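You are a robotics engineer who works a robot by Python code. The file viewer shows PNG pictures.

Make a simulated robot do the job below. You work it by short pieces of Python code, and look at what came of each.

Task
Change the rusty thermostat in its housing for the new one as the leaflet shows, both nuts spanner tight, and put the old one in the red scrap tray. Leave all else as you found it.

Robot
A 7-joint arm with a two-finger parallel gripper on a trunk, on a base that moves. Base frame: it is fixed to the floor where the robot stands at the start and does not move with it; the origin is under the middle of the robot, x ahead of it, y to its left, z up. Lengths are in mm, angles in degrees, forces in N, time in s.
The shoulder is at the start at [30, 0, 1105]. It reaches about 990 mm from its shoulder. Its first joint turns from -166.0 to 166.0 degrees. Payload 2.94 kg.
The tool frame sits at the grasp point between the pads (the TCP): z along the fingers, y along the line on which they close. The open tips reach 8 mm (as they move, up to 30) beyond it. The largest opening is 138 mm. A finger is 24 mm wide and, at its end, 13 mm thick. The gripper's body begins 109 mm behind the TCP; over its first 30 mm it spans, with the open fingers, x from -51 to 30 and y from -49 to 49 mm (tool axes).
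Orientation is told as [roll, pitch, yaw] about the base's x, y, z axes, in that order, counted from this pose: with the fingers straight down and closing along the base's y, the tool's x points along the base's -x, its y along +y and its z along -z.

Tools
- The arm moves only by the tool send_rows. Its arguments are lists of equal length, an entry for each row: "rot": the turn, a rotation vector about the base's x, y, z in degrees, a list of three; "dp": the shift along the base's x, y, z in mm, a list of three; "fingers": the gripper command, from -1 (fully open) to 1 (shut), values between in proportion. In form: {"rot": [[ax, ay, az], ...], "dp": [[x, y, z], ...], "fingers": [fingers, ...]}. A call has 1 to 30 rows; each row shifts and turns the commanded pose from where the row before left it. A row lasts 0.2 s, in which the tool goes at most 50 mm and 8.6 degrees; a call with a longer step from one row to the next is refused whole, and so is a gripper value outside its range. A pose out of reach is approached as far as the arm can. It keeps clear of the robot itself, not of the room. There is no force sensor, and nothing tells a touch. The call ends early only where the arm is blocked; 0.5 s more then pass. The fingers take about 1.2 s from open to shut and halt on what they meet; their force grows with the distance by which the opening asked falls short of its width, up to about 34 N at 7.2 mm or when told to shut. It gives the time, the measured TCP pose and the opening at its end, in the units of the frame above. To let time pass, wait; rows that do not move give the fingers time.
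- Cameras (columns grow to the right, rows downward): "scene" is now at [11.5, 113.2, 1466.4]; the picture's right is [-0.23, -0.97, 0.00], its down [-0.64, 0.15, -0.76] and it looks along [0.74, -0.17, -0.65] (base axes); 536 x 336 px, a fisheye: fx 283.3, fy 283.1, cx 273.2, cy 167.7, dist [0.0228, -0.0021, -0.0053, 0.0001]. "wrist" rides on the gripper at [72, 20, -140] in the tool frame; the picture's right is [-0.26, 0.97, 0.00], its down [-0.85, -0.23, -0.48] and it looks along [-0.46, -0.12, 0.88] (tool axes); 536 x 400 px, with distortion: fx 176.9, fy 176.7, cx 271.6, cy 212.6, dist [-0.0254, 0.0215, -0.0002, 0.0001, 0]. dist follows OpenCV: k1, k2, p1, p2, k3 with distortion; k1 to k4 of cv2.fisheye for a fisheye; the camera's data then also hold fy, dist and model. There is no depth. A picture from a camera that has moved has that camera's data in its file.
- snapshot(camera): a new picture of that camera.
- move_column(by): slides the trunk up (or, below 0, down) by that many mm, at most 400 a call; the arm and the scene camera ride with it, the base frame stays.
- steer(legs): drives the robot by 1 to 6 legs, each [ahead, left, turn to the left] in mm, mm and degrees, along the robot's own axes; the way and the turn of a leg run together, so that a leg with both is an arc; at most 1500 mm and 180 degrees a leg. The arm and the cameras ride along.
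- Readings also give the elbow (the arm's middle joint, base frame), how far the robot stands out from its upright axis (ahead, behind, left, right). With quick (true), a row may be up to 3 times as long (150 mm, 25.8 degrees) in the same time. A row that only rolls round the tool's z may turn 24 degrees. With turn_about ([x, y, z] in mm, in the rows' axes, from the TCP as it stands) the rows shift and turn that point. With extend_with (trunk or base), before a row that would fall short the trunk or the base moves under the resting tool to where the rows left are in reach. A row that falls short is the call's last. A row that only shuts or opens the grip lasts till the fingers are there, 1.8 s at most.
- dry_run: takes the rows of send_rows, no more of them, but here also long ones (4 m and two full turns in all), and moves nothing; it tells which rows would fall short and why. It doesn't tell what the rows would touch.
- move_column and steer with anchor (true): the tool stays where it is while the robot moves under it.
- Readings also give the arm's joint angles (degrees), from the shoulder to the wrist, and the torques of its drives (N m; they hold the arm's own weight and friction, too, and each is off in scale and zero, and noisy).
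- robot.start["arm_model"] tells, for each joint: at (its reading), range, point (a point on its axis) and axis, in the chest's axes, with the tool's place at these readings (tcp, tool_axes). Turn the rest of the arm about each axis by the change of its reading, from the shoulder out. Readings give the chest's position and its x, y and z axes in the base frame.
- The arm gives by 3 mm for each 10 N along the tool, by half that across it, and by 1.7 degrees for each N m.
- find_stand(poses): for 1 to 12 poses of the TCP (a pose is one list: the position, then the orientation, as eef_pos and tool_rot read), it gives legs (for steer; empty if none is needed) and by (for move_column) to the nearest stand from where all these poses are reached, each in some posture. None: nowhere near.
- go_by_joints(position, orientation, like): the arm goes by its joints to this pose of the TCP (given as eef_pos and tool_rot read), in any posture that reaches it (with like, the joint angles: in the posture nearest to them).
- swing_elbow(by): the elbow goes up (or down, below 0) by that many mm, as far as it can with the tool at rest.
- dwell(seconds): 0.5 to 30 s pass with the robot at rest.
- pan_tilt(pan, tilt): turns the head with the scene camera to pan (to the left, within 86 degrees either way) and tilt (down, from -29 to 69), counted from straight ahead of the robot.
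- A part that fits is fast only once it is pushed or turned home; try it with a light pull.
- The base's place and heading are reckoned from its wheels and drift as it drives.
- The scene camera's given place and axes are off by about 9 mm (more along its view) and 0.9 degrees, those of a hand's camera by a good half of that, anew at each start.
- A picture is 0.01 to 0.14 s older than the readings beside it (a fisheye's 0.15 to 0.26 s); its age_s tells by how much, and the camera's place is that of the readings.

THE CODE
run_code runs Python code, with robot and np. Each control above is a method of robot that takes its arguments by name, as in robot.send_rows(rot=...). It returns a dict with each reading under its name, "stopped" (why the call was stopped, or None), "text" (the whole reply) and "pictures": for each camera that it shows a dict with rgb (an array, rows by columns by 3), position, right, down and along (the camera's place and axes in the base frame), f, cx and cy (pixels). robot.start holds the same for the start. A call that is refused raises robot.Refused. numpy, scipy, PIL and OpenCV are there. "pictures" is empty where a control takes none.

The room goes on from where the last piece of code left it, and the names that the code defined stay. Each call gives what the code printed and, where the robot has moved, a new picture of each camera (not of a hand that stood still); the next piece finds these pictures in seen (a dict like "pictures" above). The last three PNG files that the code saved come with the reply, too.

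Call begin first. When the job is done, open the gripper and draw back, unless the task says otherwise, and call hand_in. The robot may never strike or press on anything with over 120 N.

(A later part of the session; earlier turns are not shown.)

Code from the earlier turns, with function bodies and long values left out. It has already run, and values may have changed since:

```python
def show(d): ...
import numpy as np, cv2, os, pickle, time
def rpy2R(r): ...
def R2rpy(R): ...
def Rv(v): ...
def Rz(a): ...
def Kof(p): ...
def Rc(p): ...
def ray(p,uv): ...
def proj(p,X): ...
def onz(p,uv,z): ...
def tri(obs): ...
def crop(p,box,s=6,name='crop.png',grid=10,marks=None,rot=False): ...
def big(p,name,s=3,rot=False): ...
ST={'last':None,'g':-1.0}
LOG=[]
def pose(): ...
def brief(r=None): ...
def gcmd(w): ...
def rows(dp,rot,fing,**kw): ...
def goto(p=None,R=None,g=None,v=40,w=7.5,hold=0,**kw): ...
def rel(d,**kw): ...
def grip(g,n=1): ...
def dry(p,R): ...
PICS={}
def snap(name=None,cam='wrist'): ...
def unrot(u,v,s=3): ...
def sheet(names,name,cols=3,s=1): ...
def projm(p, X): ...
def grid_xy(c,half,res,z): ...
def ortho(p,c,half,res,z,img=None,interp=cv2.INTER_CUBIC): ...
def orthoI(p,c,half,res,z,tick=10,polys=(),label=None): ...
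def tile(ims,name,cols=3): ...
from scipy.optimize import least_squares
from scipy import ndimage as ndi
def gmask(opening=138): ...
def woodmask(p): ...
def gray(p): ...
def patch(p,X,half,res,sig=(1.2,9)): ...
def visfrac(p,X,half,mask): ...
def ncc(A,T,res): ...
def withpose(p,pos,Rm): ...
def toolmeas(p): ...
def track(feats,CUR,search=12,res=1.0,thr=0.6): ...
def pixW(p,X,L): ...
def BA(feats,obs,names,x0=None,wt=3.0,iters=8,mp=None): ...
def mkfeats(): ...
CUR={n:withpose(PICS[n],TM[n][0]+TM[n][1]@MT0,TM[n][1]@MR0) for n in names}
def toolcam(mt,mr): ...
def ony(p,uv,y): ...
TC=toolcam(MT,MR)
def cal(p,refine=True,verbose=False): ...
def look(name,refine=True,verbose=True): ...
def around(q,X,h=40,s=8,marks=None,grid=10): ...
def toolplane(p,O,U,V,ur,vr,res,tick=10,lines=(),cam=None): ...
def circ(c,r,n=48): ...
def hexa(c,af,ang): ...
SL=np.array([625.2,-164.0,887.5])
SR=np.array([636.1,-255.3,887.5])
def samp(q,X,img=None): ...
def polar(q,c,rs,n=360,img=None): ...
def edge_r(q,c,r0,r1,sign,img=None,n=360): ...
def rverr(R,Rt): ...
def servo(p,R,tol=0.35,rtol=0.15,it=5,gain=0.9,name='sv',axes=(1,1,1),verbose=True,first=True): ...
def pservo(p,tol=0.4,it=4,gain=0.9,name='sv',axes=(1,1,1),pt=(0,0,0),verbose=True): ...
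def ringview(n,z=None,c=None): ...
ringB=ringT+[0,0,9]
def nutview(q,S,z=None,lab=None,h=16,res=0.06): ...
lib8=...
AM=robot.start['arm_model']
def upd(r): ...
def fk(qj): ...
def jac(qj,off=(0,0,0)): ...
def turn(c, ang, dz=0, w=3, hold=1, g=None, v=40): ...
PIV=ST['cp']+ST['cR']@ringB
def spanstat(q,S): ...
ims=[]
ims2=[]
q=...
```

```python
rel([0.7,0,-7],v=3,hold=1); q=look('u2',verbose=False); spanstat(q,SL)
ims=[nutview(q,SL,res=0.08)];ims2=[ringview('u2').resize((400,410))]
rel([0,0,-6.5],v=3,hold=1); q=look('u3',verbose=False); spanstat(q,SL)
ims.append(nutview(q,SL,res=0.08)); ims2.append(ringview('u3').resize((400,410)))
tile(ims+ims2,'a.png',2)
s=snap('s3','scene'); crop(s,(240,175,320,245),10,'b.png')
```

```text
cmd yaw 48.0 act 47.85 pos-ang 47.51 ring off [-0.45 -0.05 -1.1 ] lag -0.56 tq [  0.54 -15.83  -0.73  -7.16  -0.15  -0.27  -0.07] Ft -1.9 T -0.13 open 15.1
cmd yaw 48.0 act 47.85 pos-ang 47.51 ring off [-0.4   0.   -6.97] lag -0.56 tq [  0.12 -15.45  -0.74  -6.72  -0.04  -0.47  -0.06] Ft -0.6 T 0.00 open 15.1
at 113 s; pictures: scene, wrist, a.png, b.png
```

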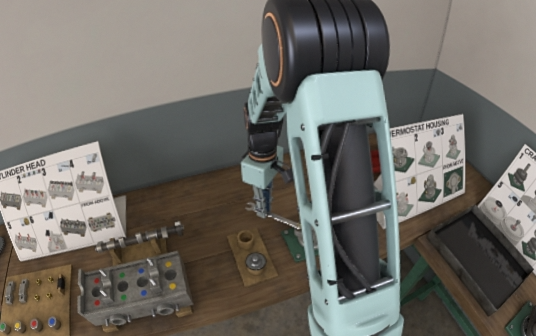

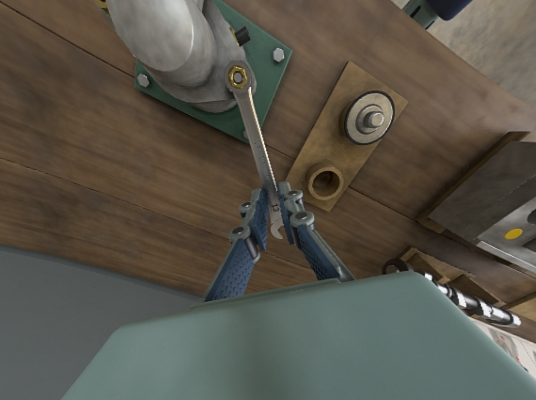

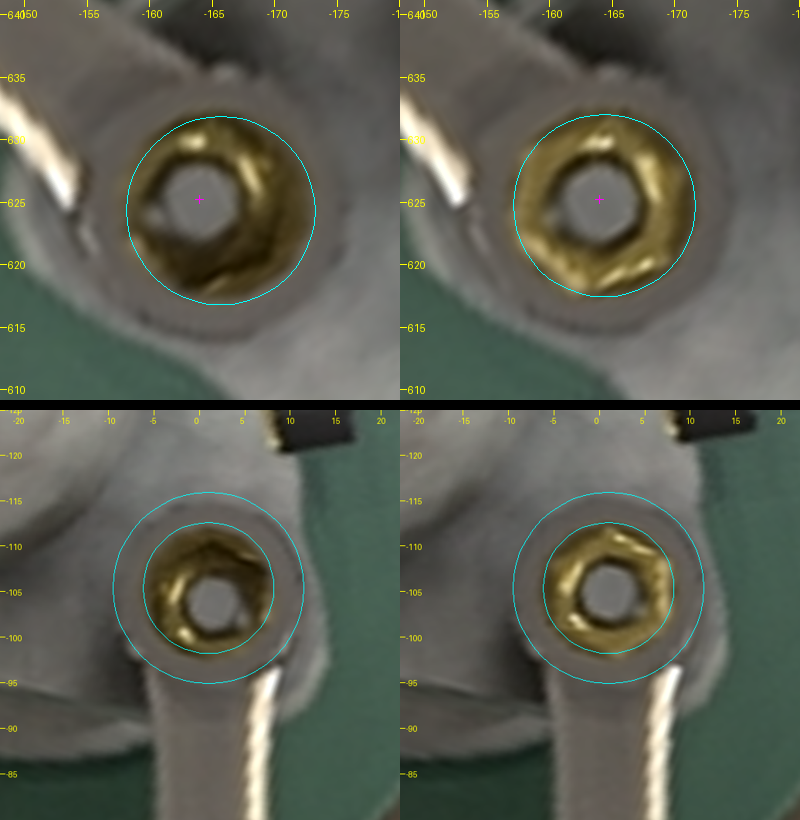

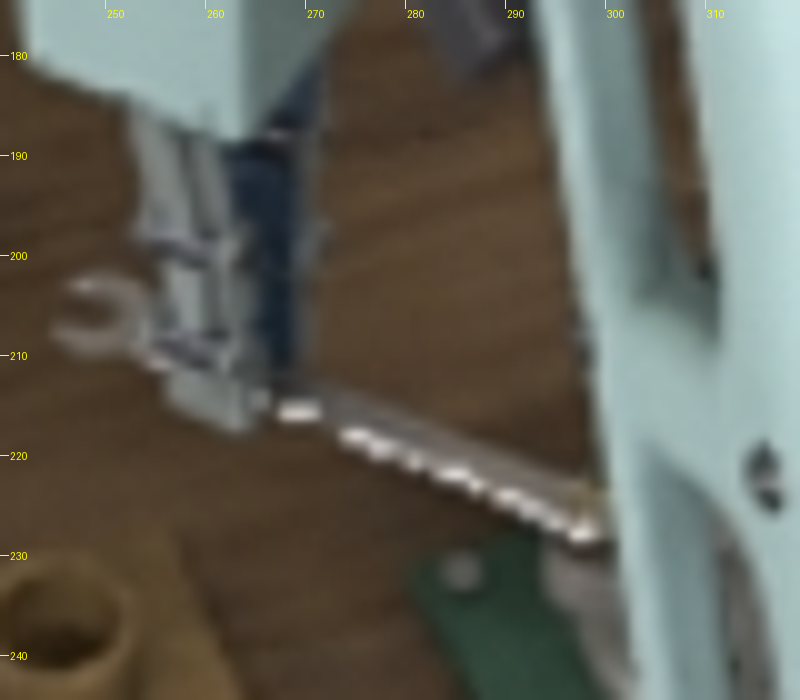

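```python
def tpatch(p,c,hx,hy,res=0.25,ch='b'):
    xs=c[0]+hx-(np.arange(int(round(2*hx/res)))+.5)*res; ys=c[1]+hy-(np.arange(int(round(2*hy/res)))+.5)*res
    X,Y=np.meshgrid(xs,ys,indexing='ij'); G=np.stack([X,Y,np.full_like(X,c[2])],-1)
    im=p['rgb'].astype(np.float32)+4; im=im[...,2]/im[...,0] if ch=='b' else np.log(im.mean(2))
    return samp(TC,G,im)
JAW=np.array([-47,-5,24.5])
def jawshift(p,ref='lift'):
    v=ncc(tpatch(p,JAW,24,13),tpatch(PICS[ref],JAW,16,9),0.25)
    return (v[0].round(2),round(v[1],2)) if v else None
for n in ['grasp','d4','e0','e3','u0','u1','u2','u3']: print(n,jawshift(PICS[n]))
tile([toolplane(PICS[n],[0,0,24.5],[0,1,0],[-1,0,0],(-22,22),(-20,75),0.17,tick=5) for n in ['lift','d4','u0','u1','u2','u3']],'b.png',6)
```

```text
grasp (array([ 0.03, -0.29]), 0.96)
d4 (array([-0.26,  0.2 ]), 0.97)
e0 (array([-0.15,  0.4 ]), 0.98)
e3 (array([-0.33,  0.48]), 0.98)
u0 (array([-1.08,  0.5 ]), 0.98)
u1 (array([-2.34,  0.3 ]), 0.96)
u2 (array([-0.94,  0.49]), 0.98)
u3 (array([-0.56,  0.47]), 0.98)
at 113 s; pictures: b.png
```

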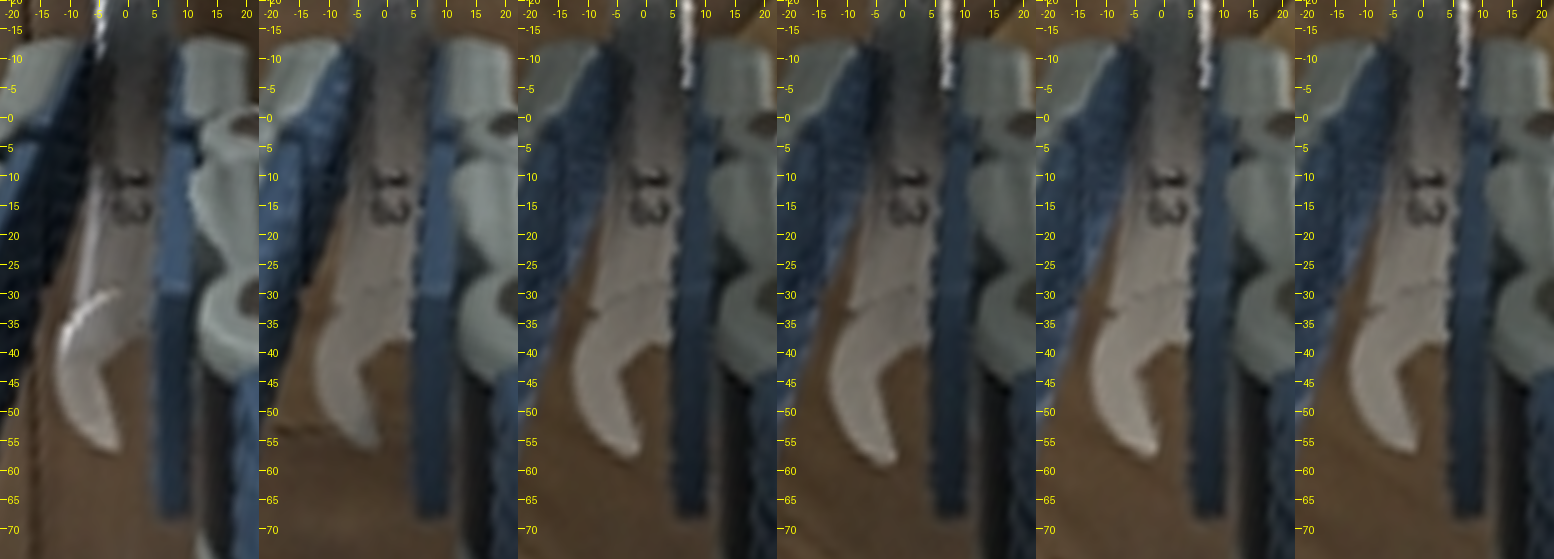

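```python
def wiggle_up(dz,a=1.5):
    c=ST['cp']+ST['cR']@ringB; p0=ST['cp'].copy(); A=[0,a,-a,0]; P=[c+Rz(x)@(p0-c)+[0,0,dz*i/3] for i,x in enumerate(A)]
    ST['cp']=P[-1]
    return rows(list(np.diff(P,axis=0))+[np.zeros(3)],[[0,0,x] for x in np.diff(A)]+[[0,0,0]],[ST['g']]*4)
for k in range(7):
    wiggle_up(2); q=look('u',verbose=False); js=jawshift(q); print((q['t']+q['R']@ringB-SL).round(2),js,ST['last']['joint torques'])
    if js is None or js[0][0]<-1.8: break
tile([nutview(q,SL,res=0.08),ringview('u').resize((400,410))],'a.png',2)
```

```text
[-0.31 -0.12 -4.79] (array([-0.66,  0.47]), 0.98) [0.14, -14.73, -1.18, -6.96, -0.25, -0.21, -0.06]
[-0.29 -0.15 -3.2 ] (array([-0.75,  0.5 ]), 0.98) [0.65, -16.09, -1.85, -6.44, -0.18, -0.15, -0.13]
[-0.27 -0.21 -1.03] (array([-1.12,  0.4 ]), 0.98) [1.46, -16.03, -1.84, -6.98, -0.46, 0.03, -0.14]
[-0.52 -0.16  1.38] (array([-1.29,  0.4 ]), 0.98) [-0.31, -15.63, -1.72, -7.35, 0.02, -0.26, 0.08]
[-0.42 -0.22  2.73] (array([-1.25,  0.39]), 0.98) [-0.19, -15.71, -0.77, -6.87, -0.11, 0.1, 0.05]
[-0.91  0.12  5.53] (array([-1.24,  0.37]), 0.98) [-0.34, -15.0, -1.48, -7.07, 0.04, -0.19, -0.01]
[-0.15 -1.09  7.51] (array([-1.26,  0.38]), 0.97) [0.36, -15.52, -1.13, -6.74, 0.02, -0.17, -0.06]
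at 120 s; pictures: scene, wrist, a.png
```

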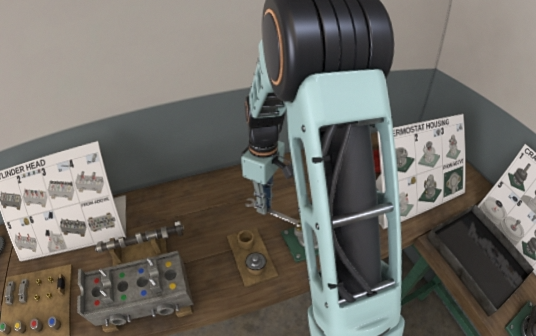

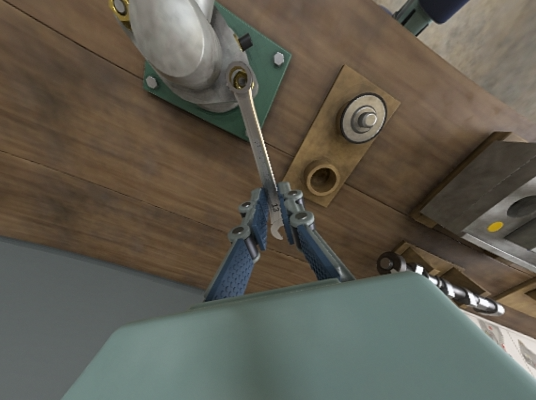

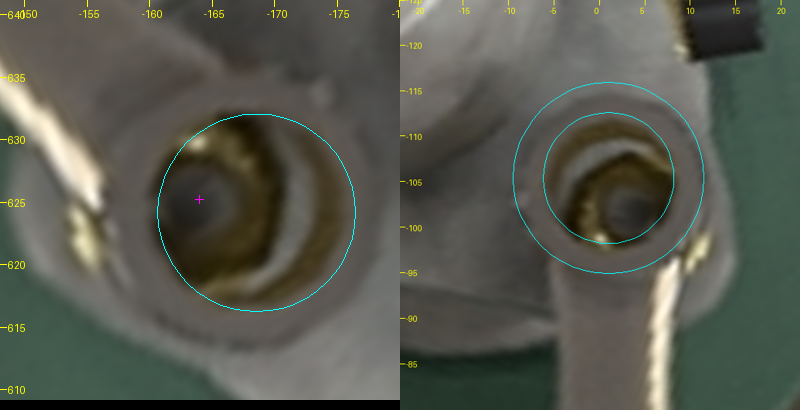

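```python
rel([0,0,40],v=20)
ringT=np.array([105.0,1.0,24.2]); ringB=ringT+[-0.2,0,9]
R=rpy2R([0,0,-23]); goto(SR+[0,0,48]-R@ringB+[1,1.5,0],R); rel([0,0,-34],v=15,hold=1)
q=pservo(SR+[0,0,14],pt=ringB,tol=0.8); print(jawshift(q))
rel([0,0,-10],v=5,hold=1)
q=pservo(SR+[0,0,4],pt=ringB,tol=0.3,it=5)
tile([nutview(q,SR),ringview('sv')],'a.png',2); brief()
```

```text
pservo 0 n 73 [ 2.11 -0.03 -0.13] [ -0.2   -0.06 -22.83]
  pservo 1 n 72 [0.54 0.44 0.44] [ -0.19  -0.04 -22.8 ]
(array([-1.19, -0.07]), 0.98)
  pservo 0 n 67 [ 0.14  0.14 -0.04] [ -0.18  -0.06 -22.78]
t 126.2 pos [733.3, -298.4, 924.7] rot [-0.2, 0.0, -22.8] open 15.1 q [7.2, 38.4, -22.0, 89.2, 16.2, 55.6, -11.3] tq [0.31, -18.76, -2.33, -7.98, 0.07, -0.26, 0.04] chest 1105.2
at 126 s; pictures: scene, wrist, a.png
```

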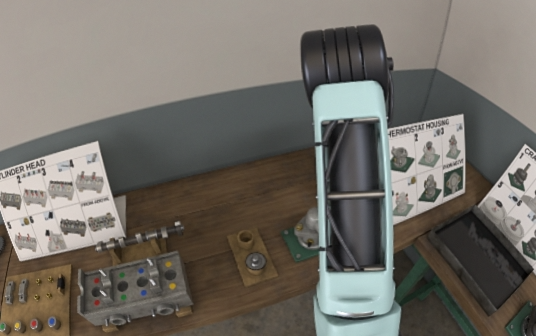

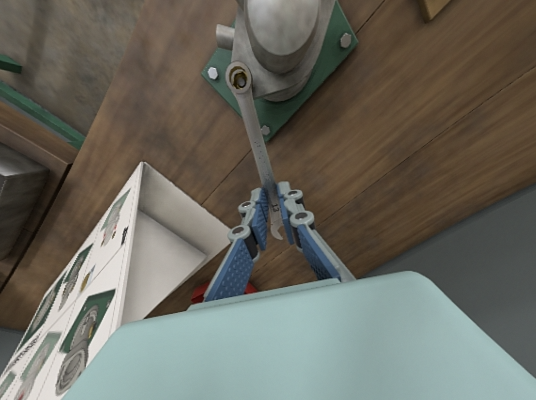

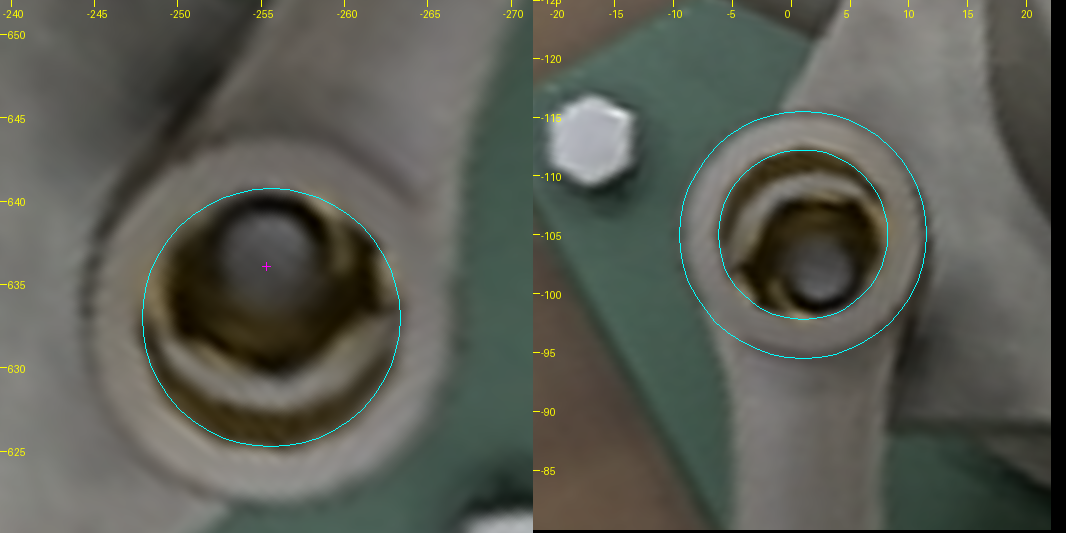

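```python
SR=np.array([636.6,-255.35,887.5])
rel([0.6,0,-2],hold=1); q=pservo(SR+[0,0,2],pt=ringB,tol=0.3,it=3,axes=(1,1,0))
ims=[];ims2=[]
for k,dz in enumerate([-2.5,-2.5,-2.5,-2.5]):
    rel([0,0,dz],hold=1); q=look('d%d'%k,verbose=False); rb=q['t']+q['R']@ringB; js=jawshift(q)
    print(k,(rb-SR).round(2),js,ST['last']['joint torques'],q['open'])
    ims.append(nutview(q,SR,res=0.08)); ims2.append(ringview('d%d'%k).resize((400,410)))
    if js[0][0]>0: break
tile(ims+ims2,'a.png',len(ims))
```

```text
pservo 0 n 72 [ 0.06  0.27 -0.  ] [ -0.17  -0.07 -22.82]
0 [-0.08 -0.19  0.41] (array([-1.15, -0.06]), 0.97) [0.44, -17.33, -2.35, -7.63, 0.12, -0.32, -0.04] 15.1
1 [ 0.   -0.14 -1.8 ] (array([-0.55,  0.04]), 0.97) [0.23, -17.56, -2.98, -7.46, -0.01, -0.34, -0.03] 15.1
2 [-0.25 -0.09 -4.04] (array([-0.25,  0.06]), 0.97) [0.61, -17.87, -2.73, -6.89, 0.01, -0.34, -0.1] 15.1
3 [-0.4  -0.02 -6.53] (array([0.26, 0.12]), 0.95) [0.31, -17.87, -2.16, -6.75, 0.06, -0.33, -0.05] 15.1
at 129 s; pictures: scene, wrist, a.png
```

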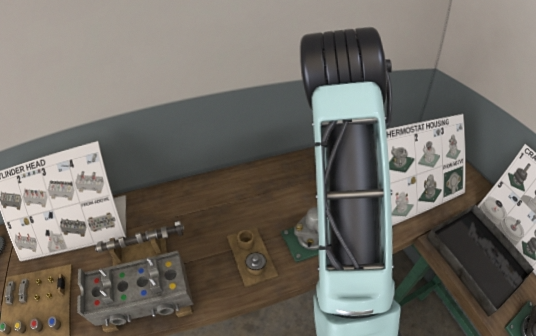

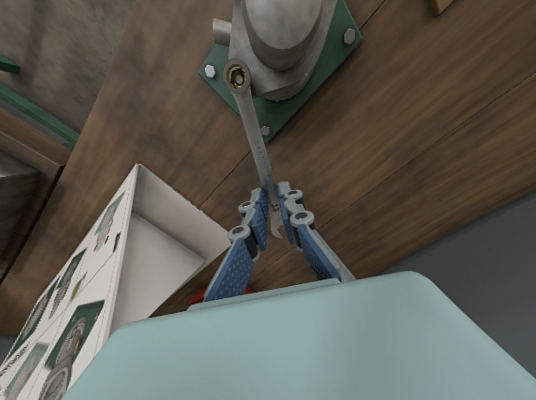

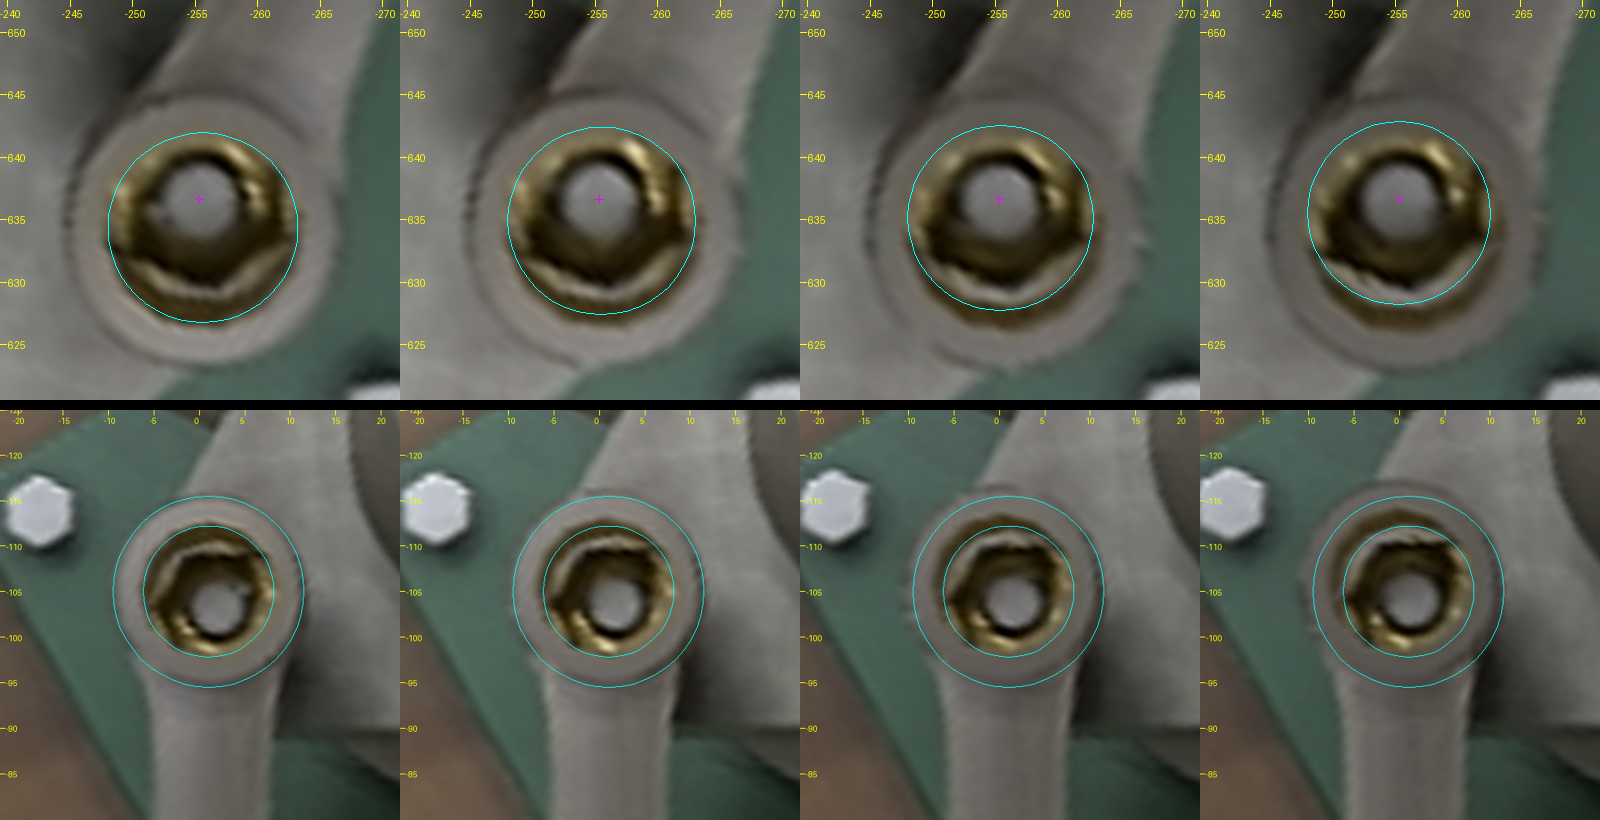

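```python
ims=[];ims2=[]
for k,(dx,dz) in enumerate([(0.7,-0.5),(0.5,-1.0),(0,-1.5)]):
    rel([dx,0,0]); wiggle_up(dz,2.5); q=look('d%d'%k,verbose=False); rb=q['t']+q['R']@ringB; js=jawshift(q)
    print(k,(rb-SR).round(2),js,ST['last']['joint torques'],q['open'])
    ims.append(nutview(q,SR,res=0.08)); ims2.append(ringview('d%d'%k).resize((400,410)))
tile(ims+ims2,'a.png',len(ims))
```

```text
0 [ 0.65 -0.29 -7.92] (array([0.43, 0.16]), 0.96) [0.39, -18.82, -2.53, -6.53, 0.02, -0.27, -0.09] 15.1
1 [ 1.73  0.4  -8.63] (array([0.69, 0.2 ]), 0.95) [0.13, -17.87, -2.87, -7.54, 0.1, -0.22, 0.03] 15.1
2 [  1.31   0.67 -10.08] (array([0.94, 0.23]), 0.95) [-0.12, -18.74, -2.59, -7.17, 0.18, -0.28, 0.04] 15.1
at 133 s; pictures: scene, wrist, a.png
```

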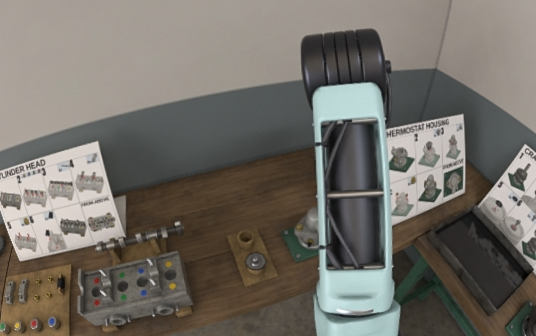

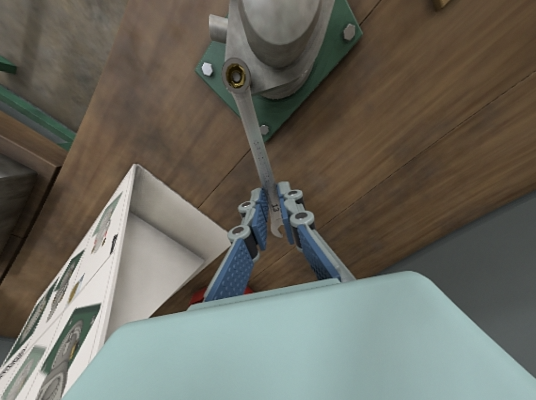

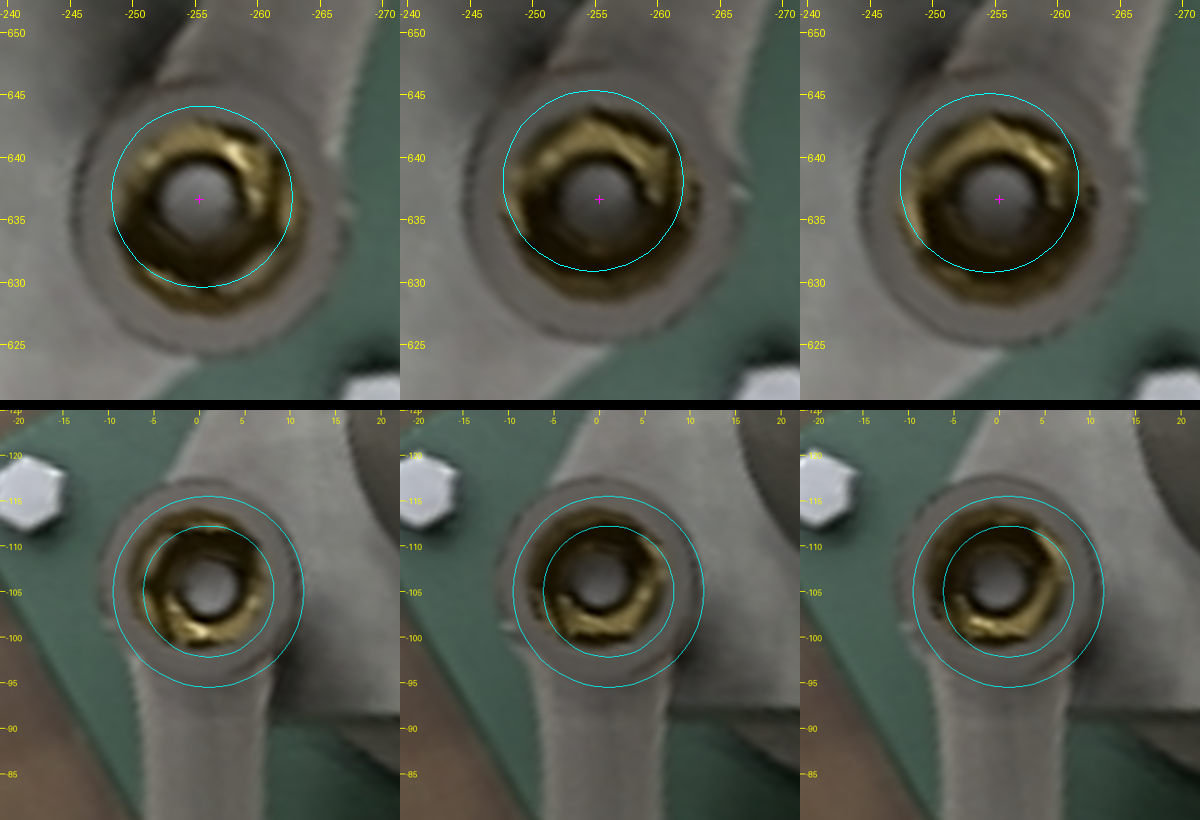

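```python
def setring(jaw,x=105.2,y=1.0):
    global ringT,ringB,ALPHA
    dz=-5.2*(jaw+0.3); ALPHA=np.degrees(dz/117.)
    ringT=np.array([x,y,21.25+dz]); ringB=ringT+9*np.array([-np.sin(np.radians(ALPHA)),0,1])
def spanR(yaw): return rpy2R([0,0,yaw])@Rv([0,ALPHA,0])
setring(0.94); print(ALPHA,ringT,ringB,spanR(7)@(ringB-ringT))
rel([0,0,12],v=6)
R=spanR(7); goto(SR+[0,0,12]-R@ringB+ST['op'],R,w=5,hold=1)
q=pservo(SR+[0,0,10],pt=ringB,tol=0.8); print(jawshift(q))
rel([0,0,-8],v=4,hold=1)
q=pservo(SR+[0,0,2],pt=ringB,tol=0.3,it=4,axes=(1,1,0)); print((q['t']+q['R']@ringB-SR))
tile([nutview(q,SR),ringview('sv')],'a.png',2); brief()
```

```text
-3.157634070943204 [105.2     1.     14.802] [105.69574896   1.          23.802     ] [ 0.00074705  0.00009173 -9.01364335]
  pservo 0 n 68 [ 0.67 -0.3  -2.46] [-0.1  -3.24  6.74]
  pservo 1 n 69 [ 0.25  0.11 -0.14] [ 0.01 -3.18  6.83]
(array([1.  , 0.35]), 0.95)
  pservo 0 n 68 [-0.56  1.02 -0.  ] [ 0.   -3.21  6.82]
  pservo 1 n 68 [ 0.11 -0.22 -0.  ] [-0.04 -3.22  6.8 ]
[-0.10755198  0.22427199  2.26264327]
t 137.6 pos [741.2, -243.5, 919.2] rot [-0.1, -3.2, 6.8] open 15.1 q [7.9, 34.4, -13.2, 95.4, 11.7, 48.6, -33.1] tq [0.07, -17.67, -1.9, -7.53, 0.07, -0.32, -0.08] chest 1105.2
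at 138 s; pictures: scene, wrist, a.png
```

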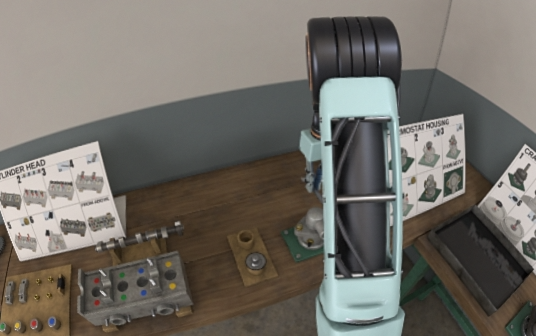

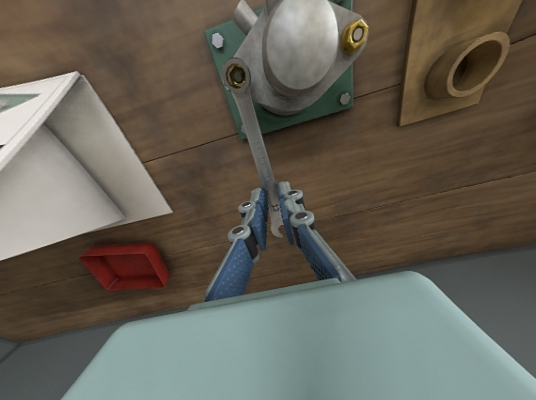

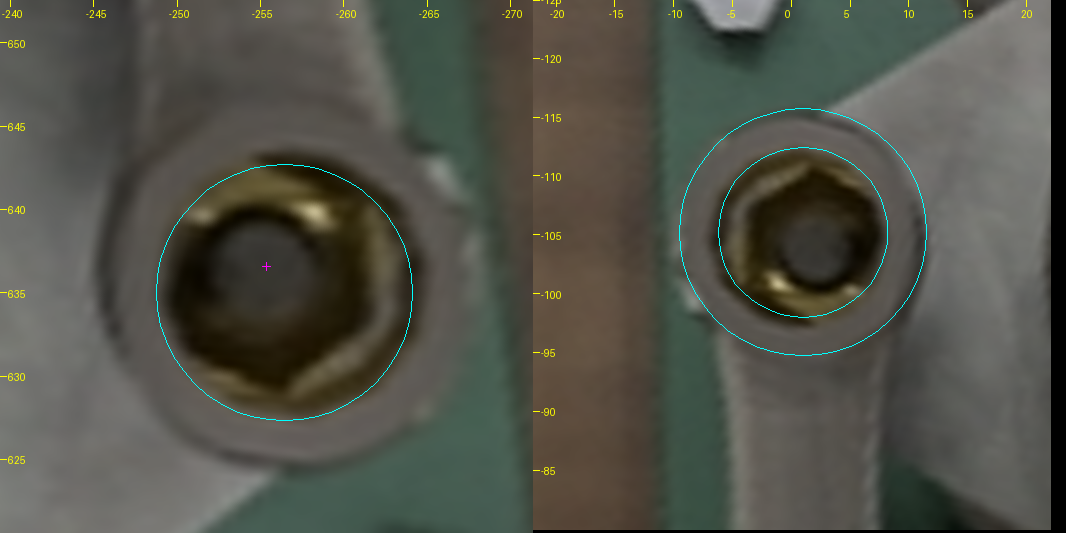

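```python
lib9=r'''
def fitcirc(cam,c,r0,r1,img,sign,rfix=None,it=4,n=120,amask=None):
    c=np.array(c,float)
    for k in range(it):
        rs=np.arange(r0,r1,0.05); P,a=polar(cam,c,rs,n,img); G=sign*np.gradient(ndi.gaussian_filter1d(P,3,axis=0),axis=0)
        i=G.argmax(0); r=rs[i]; w=np.clip(G.max(0),0,None); w=np.minimum(w/np.median(w),1)*((i>1)&(i<len(rs)-2))
        if amask is not None: w=w*amask(np.degrees(a))
        A=np.c_[np.cos(a),np.sin(a),np.ones(n)]
        if rfix: f=lambda x:w*(A[:,:2]@x[:2]+rfix-r)
        else: f=lambda x:w*(A@x-r)
        s=least_squares(f,[0,0,np.median(r)],loss='cauchy',f_scale=0.2); c[:2]+=s.x[:2]
    return c,(rfix or s.x[2]),np.median(np.abs(s.fun))
def ringfit(p,c=None):
    c=ringT if c is None else c
    im=p['rgb'].astype(np.float32); cam=dict(TC)
    col=np.array([np.median(polar(TC,c,np.array([8.7,9.2]),60,np.ascontiguousarray(im[...,k]))[0]) for k in range(3)])
    d=im[...,2]/col[2]
    cam['rgb']=p['rgb']; return fitcirc(cam,c,5.8,8.8,np.ascontiguousarray(np.minimum(d,1.0)),+1)
def studfit(q,c):
    im=q['rgb'].astype(np.float32)
    return fitcirc(q,c,1.8,4.6,np.ascontiguousarray(np.log(im[...,2]+12)),-1)
'''
open('lib9.py','w').write(lib9); exec(lib9)
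for n in ['sv']:
    print(ringfit(PICS[n])); print(studfit(CUR[n],SR+[0,0,1]))
for n in ['d0','d1','d2','d3','n4']: print(n,studfit(CUR[n],SR+[0,0,1]))
for n in ['d4','e0','e3','u3','n1','n2','n3']: print(n,studfit(CUR[n],SL+[0,0,1]))
for n in ['grasp','d4','u3']: print(n,ringfit(PICS[n],np.array([105.4,1,21.25])))
```

```text
(array([104.75772827,   0.38125635,  14.802     ]), np.float64(7.316970455284314), np.float64(0.09064612445062042))
(array([ 635.6756202, -254.7701341,  888.5      ]), np.float64(3.585323256438718), np.float64(0.13681292094359826))
d0 (array([ 636.6973019 , -255.25961686,  888.5       ]), np.float64(2.993228121255998), np.float64(0.09120883447242756))
d1 (array([ 635.98003439, -255.38321769,  888.5       ]), np.float64(3.6756592087691984), np.float64(0.11980035363029705))
d2 (array([ 635.97436885, -254.92094233,  888.5       ]), np.float64(3.6385409146205974), np.float64(0.12479597287778632))
d3 (array([ 636.5866421, -255.3207495,  888.5      ]), np.float64(3.0899209286787803), np.float64(0.08895550656194895))
n4 (array([ 636.53058038, -254.96975433,  888.5       ]), np.float64(3.180750132402755), np.float64(0.07891622220786121))
d4 (array([ 625.3590692 , -163.87305397,  888.5       ]), np.float64(3.122824599316541), np.float64(0.070078963088956))
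e0 (array([ 625.0546289 , -163.87943619,  888.5       ]), np.float64(3.1344362481796226), np.float64(0.058317089563078586))
e3 (array([ 625.06142372, -163.74651997,  888.5       ]), np.float64(3.1254132040151994), np.float64(0.07925771670117165))
u3 (array([ 625.04511376, -163.67428654,  888.5       ]), np.float64(3.1372744552038685), np.float64(0.05940545387624563))
n1 (array([ 625.26850138, -163.95969469,  888.5       ]), np.float64(3.1229704854078024), np.float64(0.0701700860193144))
n2 (array([ 625.2582556 , -163.89134179,  888.5       ]), np.float64(3.0769002884684666), np.float64(0.07202505038361684))
n3 (array([ 625.35736816, -164.01376337,  888.5       ]), np.float64(3.1046246060141742), np.float64(0.044560002289201206))
grasp (array([105.40781864,   0.99771947,  21.25      ]), np.float64(7.237736193482079), np.float64(0.06299346970923804))
d4 (array([105.40673736,   0.90564654,  21.25      ]), np.float64(7.315332097531997), np.float64(0.11682317842287152))
u3 (array([105.05026215,   0.89497341,  21.25      ]), np.float64(7.375095949704649), np.float64(0.17738596438712184))
at 138 s; pictures: none, as the robot has not moved
```

```python
SR=np.array([636.55,-255.15,887.5]); SL=np.array([625.2,-163.85,887.5])
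setring(0.94,104.76,0.38)
q=pservo(SR+[0,0,2],pt=ringB,tol=0.22,it=5,axes=(1,1,0))
ims=[];ims2=[]
for k,dz in enumerate([-2,-1.5,-1.5,-2,-2]):
    rel([0,0,dz],hold=1); q=look('d%d'%k,verbose=False); rb=q['t']+q['R']@ringB; js=jawshift(q)
    print(k,(rb-SR).round(2),js,ringfit(q)[0].round(2),ST['last']['joint torques'],q['open'])
    ims.append(nutview(q,SR,res=0.1)); ims2.append(ringview('d%d'%k).resize((320,328)))
    if js[0][0]>1.35: break
tile(ims+ims2,'a.png',len(ims))
```

```text
pservo 0 n 68 [-0.43  0.53 -0.  ] [-0.05 -3.24  6.79]
  pservo 1 n 67 [ 0.49  0.4  -0.  ] [-0.03 -3.23  6.8 ]
  pservo 2 n 67 [ 0.51  0.36 -0.  ] [-0.   -3.2   6.81]
  pservo 3 n 66 [-0.76 -0.44  0.  ] [ 0.02 -3.16  6.8 ]
  pservo 4 n 66 [-0.73 -0.36  0.  ] [ 0.01 -3.19  6.81]
  pservo 5 n 68 [0.36 0.32 0.  ] [-0.03 -3.21  6.81]
0 [ 0.1   0.68 -0.04] (array([1.13, 0.42]), 0.95) [104.74   0.51  14.8 ] [-0.04, -17.5, -1.68, -7.61, 0.17, -0.4, -0.03] 15.1
1 [-0.04 -0.17 -1.55] (array([1.16, 0.44]), 0.95) [104.79   0.38  14.8 ] [0.21, -18.53, -1.6, -7.5, 0.23, -0.41, -0.02] 15.1
2 [ 0.    0.   -2.47] (array([1.16, 0.42]), 0.95) [104.8    0.44  14.8 ] [-1.75, -17.79, -1.04, -8.3, 0.65, -0.69, 0.16] 15.1
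3 [-0.    0.2  -4.37] (array([1.38, 0.43]), 0.94) [104.79   0.12  14.8 ] [-0.4, -18.02, -1.32, -8.33, 0.65, -0.94, 0.06] 15.1
at 143 s; pictures: scene, wrist, a.png
```

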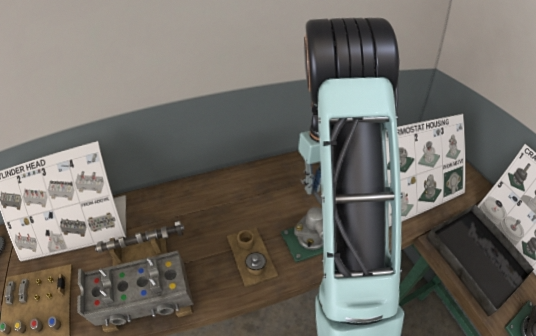

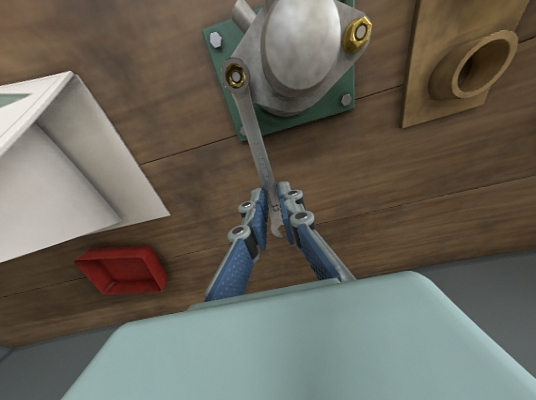

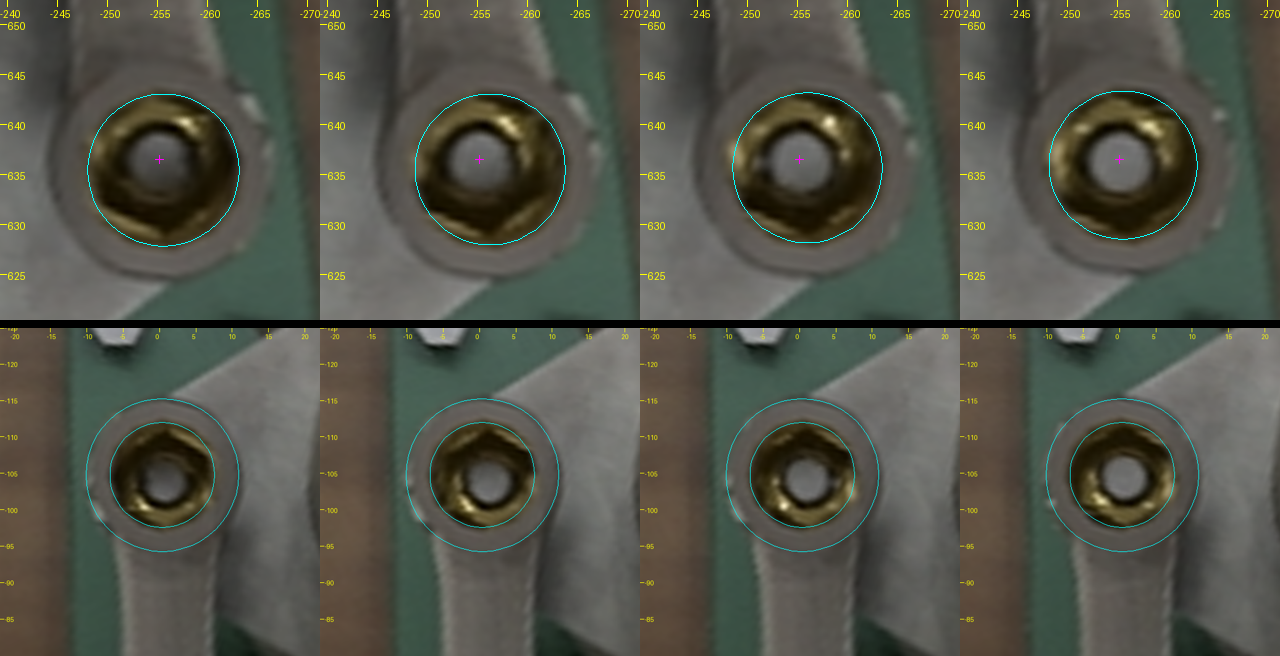

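```python
rel([0,-0.4,0]); wiggle_up(-3.5,1.5); q=look('d5',verbose=False); print(jawshift(q)); spanstat(q,SR)
PIV=ST['cp']+ST['cR']@ringB
ims=[nutview(q,SR,res=0.1)]
for k in range(14):
    turn(PIV,1,hold=2); q=look('e%d'%k,verbose=False); spanstat(q,SR); print('    ',jawshift(q),ringfit(q)[0].round(2))
    ims.append(nutview(q,SR,res=0.1,lab=str(k)))
tile(ims,'a.png',5)
```

```text
(array([1.4 , 0.48]), 0.95)
cmd yaw 7.0 act 6.73 pos-ang 6.73 ring off [-0.09  0.22 -8.43] lag -0.88 tq [ -0.22 -18.03  -1.59  -8.55   0.49  -0.84  -0.1 ] Ft 0.2 T 0.13 open 15.1
cmd yaw 8.0 act 7.53 pos-ang 7.45 ring off [-0.13  0.14 -8.47] lag -0.38 tq [  0.64 -17.86  -1.54  -8.69   0.09  -0.98  -0.13] Ft -1.6 T -0.03 open 15.1
     (array([1.38, 0.49]), 0.95) [104.82   0.14  14.8 ]
cmd yaw 9.0 act 8.83 pos-ang 8.57 ring off [-0.17 -0.17 -8.44] lag -0.58 tq [  0.44 -18.25  -1.83  -8.37   0.11  -0.94  -0.24] Ft -1.4 T 0.09 open 15.1
     (array([1.2 , 0.44]), 0.95) [104.86   0.46  14.8 ]
cmd yaw 10.0 act 9.63 pos-ang 9.22 ring off [-0.17 -0.45 -7.78] lag 0.06 tq [  0.2  -17.87  -1.6   -8.04   0.19  -0.93  -0.15] Ft -0.7 T 0.07 open 15.1
     (array([1.13, 0.43]), 0.94) [104.84   0.71  14.8 ]
cmd yaw 11.0 act 10.51 pos-ang 10.15 ring off [-0.11 -0.46 -7.3 ] lag 0.19 tq [ -0.17 -17.4   -0.37  -7.45   0.36  -0.02  -0.15] Ft 0.0 T 0.15 open 15.1
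     (array([1.08, 0.37]), 0.94) [104.79   0.9   14.8 ]
cmd yaw 12.0 act 11.74 pos-ang 11.36 ring off [-0.11 -0.53 -7.34] lag -0.17 tq [ -0.89 -17.72  -0.34  -7.31   0.77  -0.06   0.02] Ft 1.9 T 0.18 open 15.1
     (array([1.05, 0.4 ]), 0.94) [104.78   0.85  14.8 ]
cmd yaw 13.0 act 12.83 pos-ang 12.51 ring off [-0.11 -0.44 -7.59] lag -0.43 tq [ -0.81 -15.57  -0.94  -6.14   0.57  -0.08  -0.07] Ft 1.6 T 0.23 open 15.1
     (array([0.98, 0.43]), 0.94) [104.81   0.81  14.8 ]
cmd yaw 14.0 act 13.87 pos-ang 13.52 ring off [-0.1  -0.38 -8.27] lag -0.44 tq [ -0.32 -15.57  -1.04  -6.76   0.52   0.1    0.01] Ft 0.7 T 0.06 open 15.1
     (array([1.2, 0.5]), 0.94) [104.87   0.68  14.8 ]
cmd yaw 15.0 act 14.86 pos-ang 14.52 ring off [-0.13 -0.43 -8.47] lag -0.44 tq [ -0.46 -17.18  -0.6   -6.76   0.47   0.03  -0.12] Ft 0.7 T 0.20 open 15.1
     (array([1.13, 0.52]), 0.94) [104.89   0.69  14.8 ]
cmd yaw 16.0 act 15.88 pos-ang 15.58 ring off [-0.1  -0.41 -8.44] lag -0.53 tq [ -0.47 -16.73  -0.81  -6.93   0.49   0.    -0.01] Ft 1.0 T 0.12 open 15.1
     (array([1.14, 0.51]), 0.94) [104.88   0.7   14.8 ]
cmd yaw 17.0 act 16.95 pos-ang 16.65 ring off [-0.13 -0.44 -8.51] lag -0.65 tq [ -0.35 -16.61  -1.18  -7.09   0.45  -0.03   0.  ] Ft 0.8 T 0.08 open 15.1
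     (array([1.12, 0.51]), 0.95) [104.89   0.67  14.8 ]
cmd yaw 18.0 act 17.77 pos-ang 17.47 ring off [-0.13 -0.41 -8.61] lag -0.32 tq [  0.14 -16.47  -0.83  -6.79   0.39   0.16   0.07] Ft -0.2 T -0.09 open 15.1
     (array([1.05, 0.52]), 0.95) [104.89   0.66  14.8 ]
cmd yaw 19.0 act 18.65 pos-ang 18.30 ring off [-0.14 -0.46 -7.97] lag 0.00 tq [ -1.41 -17.71  -0.28  -7.22   0.5   -0.47  -0.04] Ft 3.1 T 0.36 open 15.1
     (array([1.03, 0.48]), 0.95) [104.84   0.86  14.8 ]
cmd yaw 20.0 act 19.89 pos-ang 19.51 ring off [-0.11 -0.45 -7.95] lag -0.35 tq [ -1.39 -17.44  -0.62  -7.43   0.66  -0.35   0.01] Ft 3.2 T 0.32 open 15.1
     (array([0.91, 0.54]), 0.96) [104.82   0.84  14.8 ]
cmd yaw 21.0 act 20.94 pos-ang 20.59 ring off [-0.12 -0.52 -7.96] lag -0.49 tq [  0.07 -16.47  -0.96  -6.87   0.4    0.15  -0.04] Ft -0.3 T 0.01 open 15.1
     (array([0.93, 0.53]), 0.96) [104.81   0.81  14.8 ]
at 154 s; pictures: scene, wrist, a.png
```

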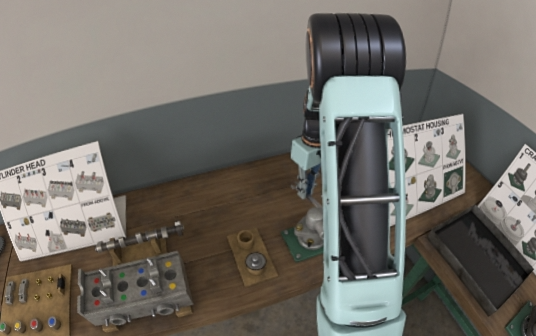

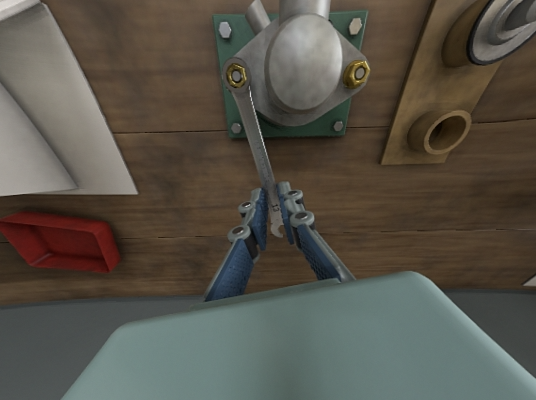

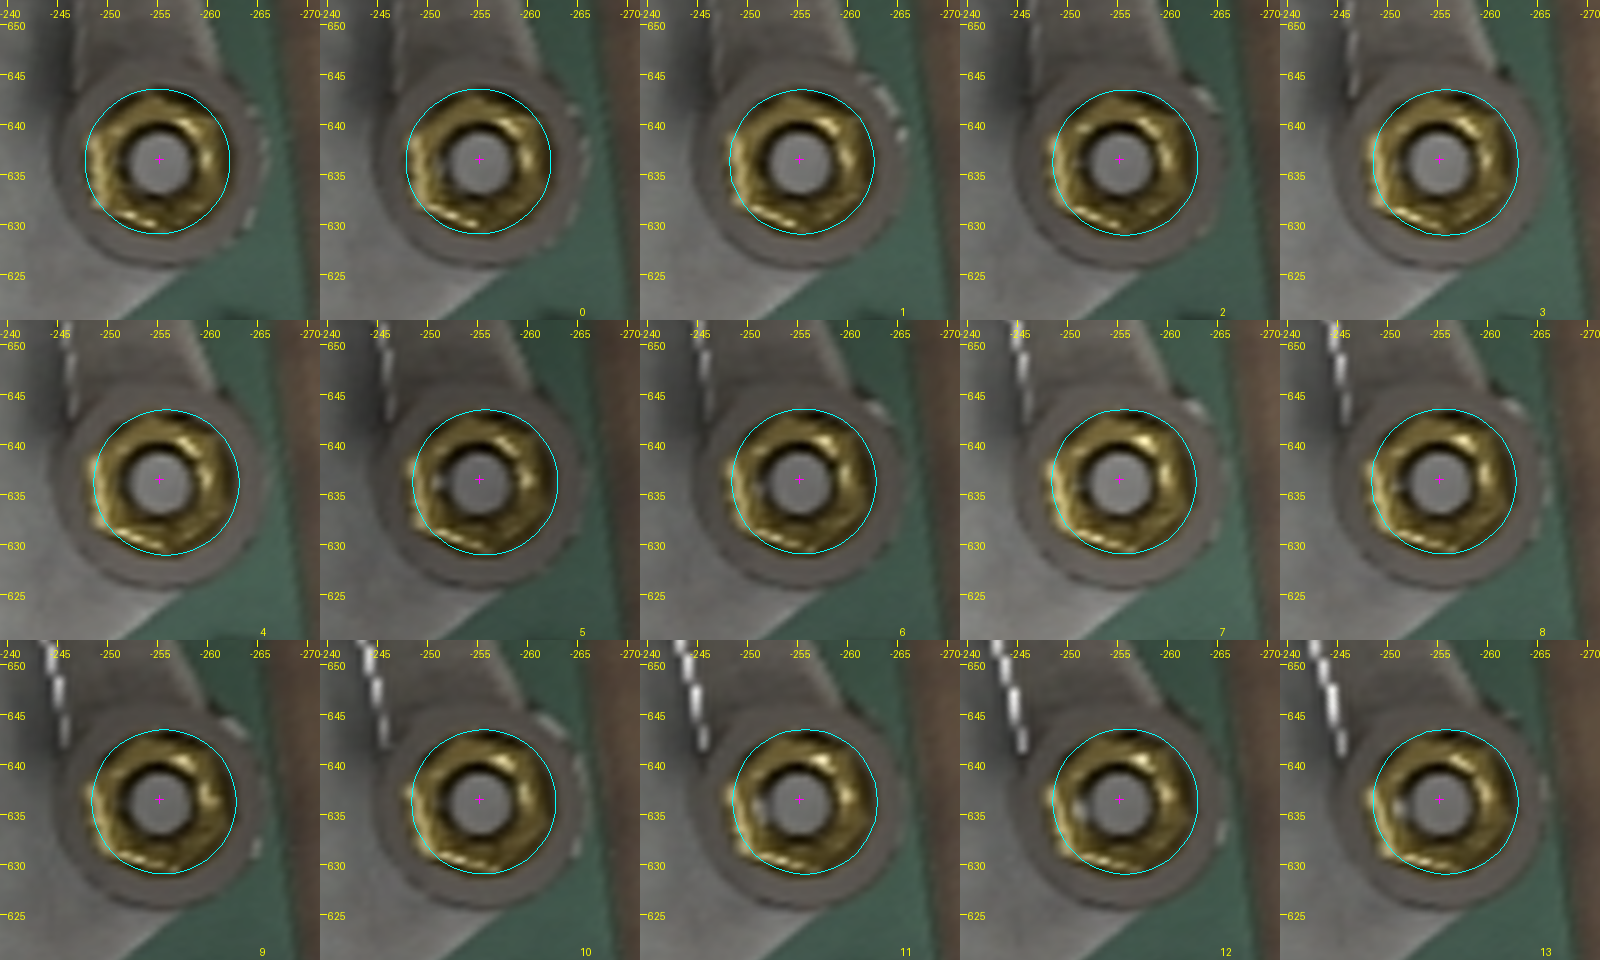

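```python
ims=[]
for k,a in enumerate([4,4,4,4,4,4,-3]):
    turn(PIV,a,hold=2); q=look('e%d'%k,verbose=False); spanstat(q,SR); print('    ',jawshift(q),ringfit(q)[0].round(2))
ims.append(nutview(q,SR,res=0.1))
for k in range(7):
    wiggle_up(2); q=look('u',verbose=False); js=jawshift(q); print((q['t']+q['R']@ringB-SR).round(2),js,ST['last']['joint torques'])
    ims.append(nutview(q,SR,res=0.1))
    if js is None or js[0][0]<-0.8: break
tile(ims,'a.png',4)
```

```text
cmd yaw 25.0 act 25.02 pos-ang 24.69 ring off [-0.05 -0.31 -7.55] lag -0.62 tq [ -0.15 -16.71  -1.07  -7.15   0.12   0.06   0.03] Ft 0.4 T 0.02 open 15.1
     (array([1.02, 0.6 ]), 0.96) [104.8    0.81  14.8 ]
cmd yaw 29.0 act 28.92 pos-ang 28.57 ring off [-0.05 -0.43 -7.71] lag -0.35 tq [  0.33 -16.86  -1.46  -7.43   0.06  -0.35  -0.2 ] Ft -1.4 T 0.06 open 15.1
     (array([1.09, 0.61]), 0.96) [104.78   0.86  14.8 ]
cmd yaw 33.0 act 32.73 pos-ang 32.33 ring off [ 0.02 -0.55 -7.85] lag 0.14 tq [ -0.51 -15.99  -1.04  -7.79   0.06  -0.3   -0.16] Ft 1.0 T 0.26 open 15.1
     (array([1.14, 0.58]), 0.96) [104.79   1.01  14.8 ]
cmd yaw 37.0 act 36.96 pos-ang 36.50 ring off [ 0.17 -0.65 -7.66] lag -0.10 tq [ -0.48 -17.42   0.46  -7.99   0.52  -0.74  -0.1 ] Ft 1.1 T 0.22 open 15.1
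     (array([1.  , 0.55]), 0.97) [104.74   1.24  14.8 ]
cmd yaw 41.0 act 41.00 pos-ang 40.49 ring off [ 0.25 -0.67 -7.55] lag -0.03 tq [ -0.71 -16.24   0.17  -8.68   0.61  -0.9   -0.19] Ft 1.7 T 0.37 open 15.1
     (array([0.82, 0.56]), 0.97) [104.75   1.3   14.8 ]
cmd yaw 45.0 act 45.14 pos-ang 44.61 ring off [ 0.28 -0.68 -7.72] lag -0.18 tq [ -0.7  -16.29   0.46  -8.34   0.58  -0.56  -0.05] Ft 2.3 T 0.29 open 15.1
     (array([1.06, 0.64]), 0.97) [104.75   1.29  14.8 ]
cmd yaw 42.0 act 42.18 pos-ang 41.74 ring off [ 0.32 -0.42 -7.74] lag -0.45 tq [ -0.16 -16.72  -0.12  -6.82   0.4   -0.39  -0.03] Ft 0.4 T 0.08 open 15.1
     (array([0.91, 0.54]), 0.97) [104.76   1.3   14.8 ]
[ 0.32 -0.31 -7.25] (array([0.75, 0.54]), 0.98) [-1.25, -16.65, 0.44, -8.36, 0.4, -0.75, -0.01]
[ 0.28 -0.32 -4.39] (array([0.45, 0.47]), 0.97) [-0.18, -16.53, -0.24, -7.77, 0.3, -0.69, -0.03]
[ 0.33 -0.68 -2.35] (array([0.42, 0.46]), 0.98) [0.22, -16.74, -0.3, -8.0, 0.22, -0.6, -0.05]
[ 0.13 -0.56 -0.48] (array([0.38, 0.43]), 0.97) [0.32, -16.22, -0.84, -7.92, 0.19, -0.22, -0.07]
[ 0.28 -0.9   1.64] (array([0.23, 0.43]), 0.97) [1.51, -16.65, -1.66, -7.35, -0.43, -0.37, -0.18]
[ 0.92 -1.12  3.86] (array([0.18, 0.39]), 0.97) [0.36, -17.38, -0.48, -7.47, 0.14, -0.38, -0.02]
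[ 0.33 -2.18  6.09] (array([0.26, 0.35]), 0.97) [0.11, -16.59, -0.98, -7.26, 0.06, -0.22, -0.02]
at 167 s; pictures: scene, wrist, a.png
```

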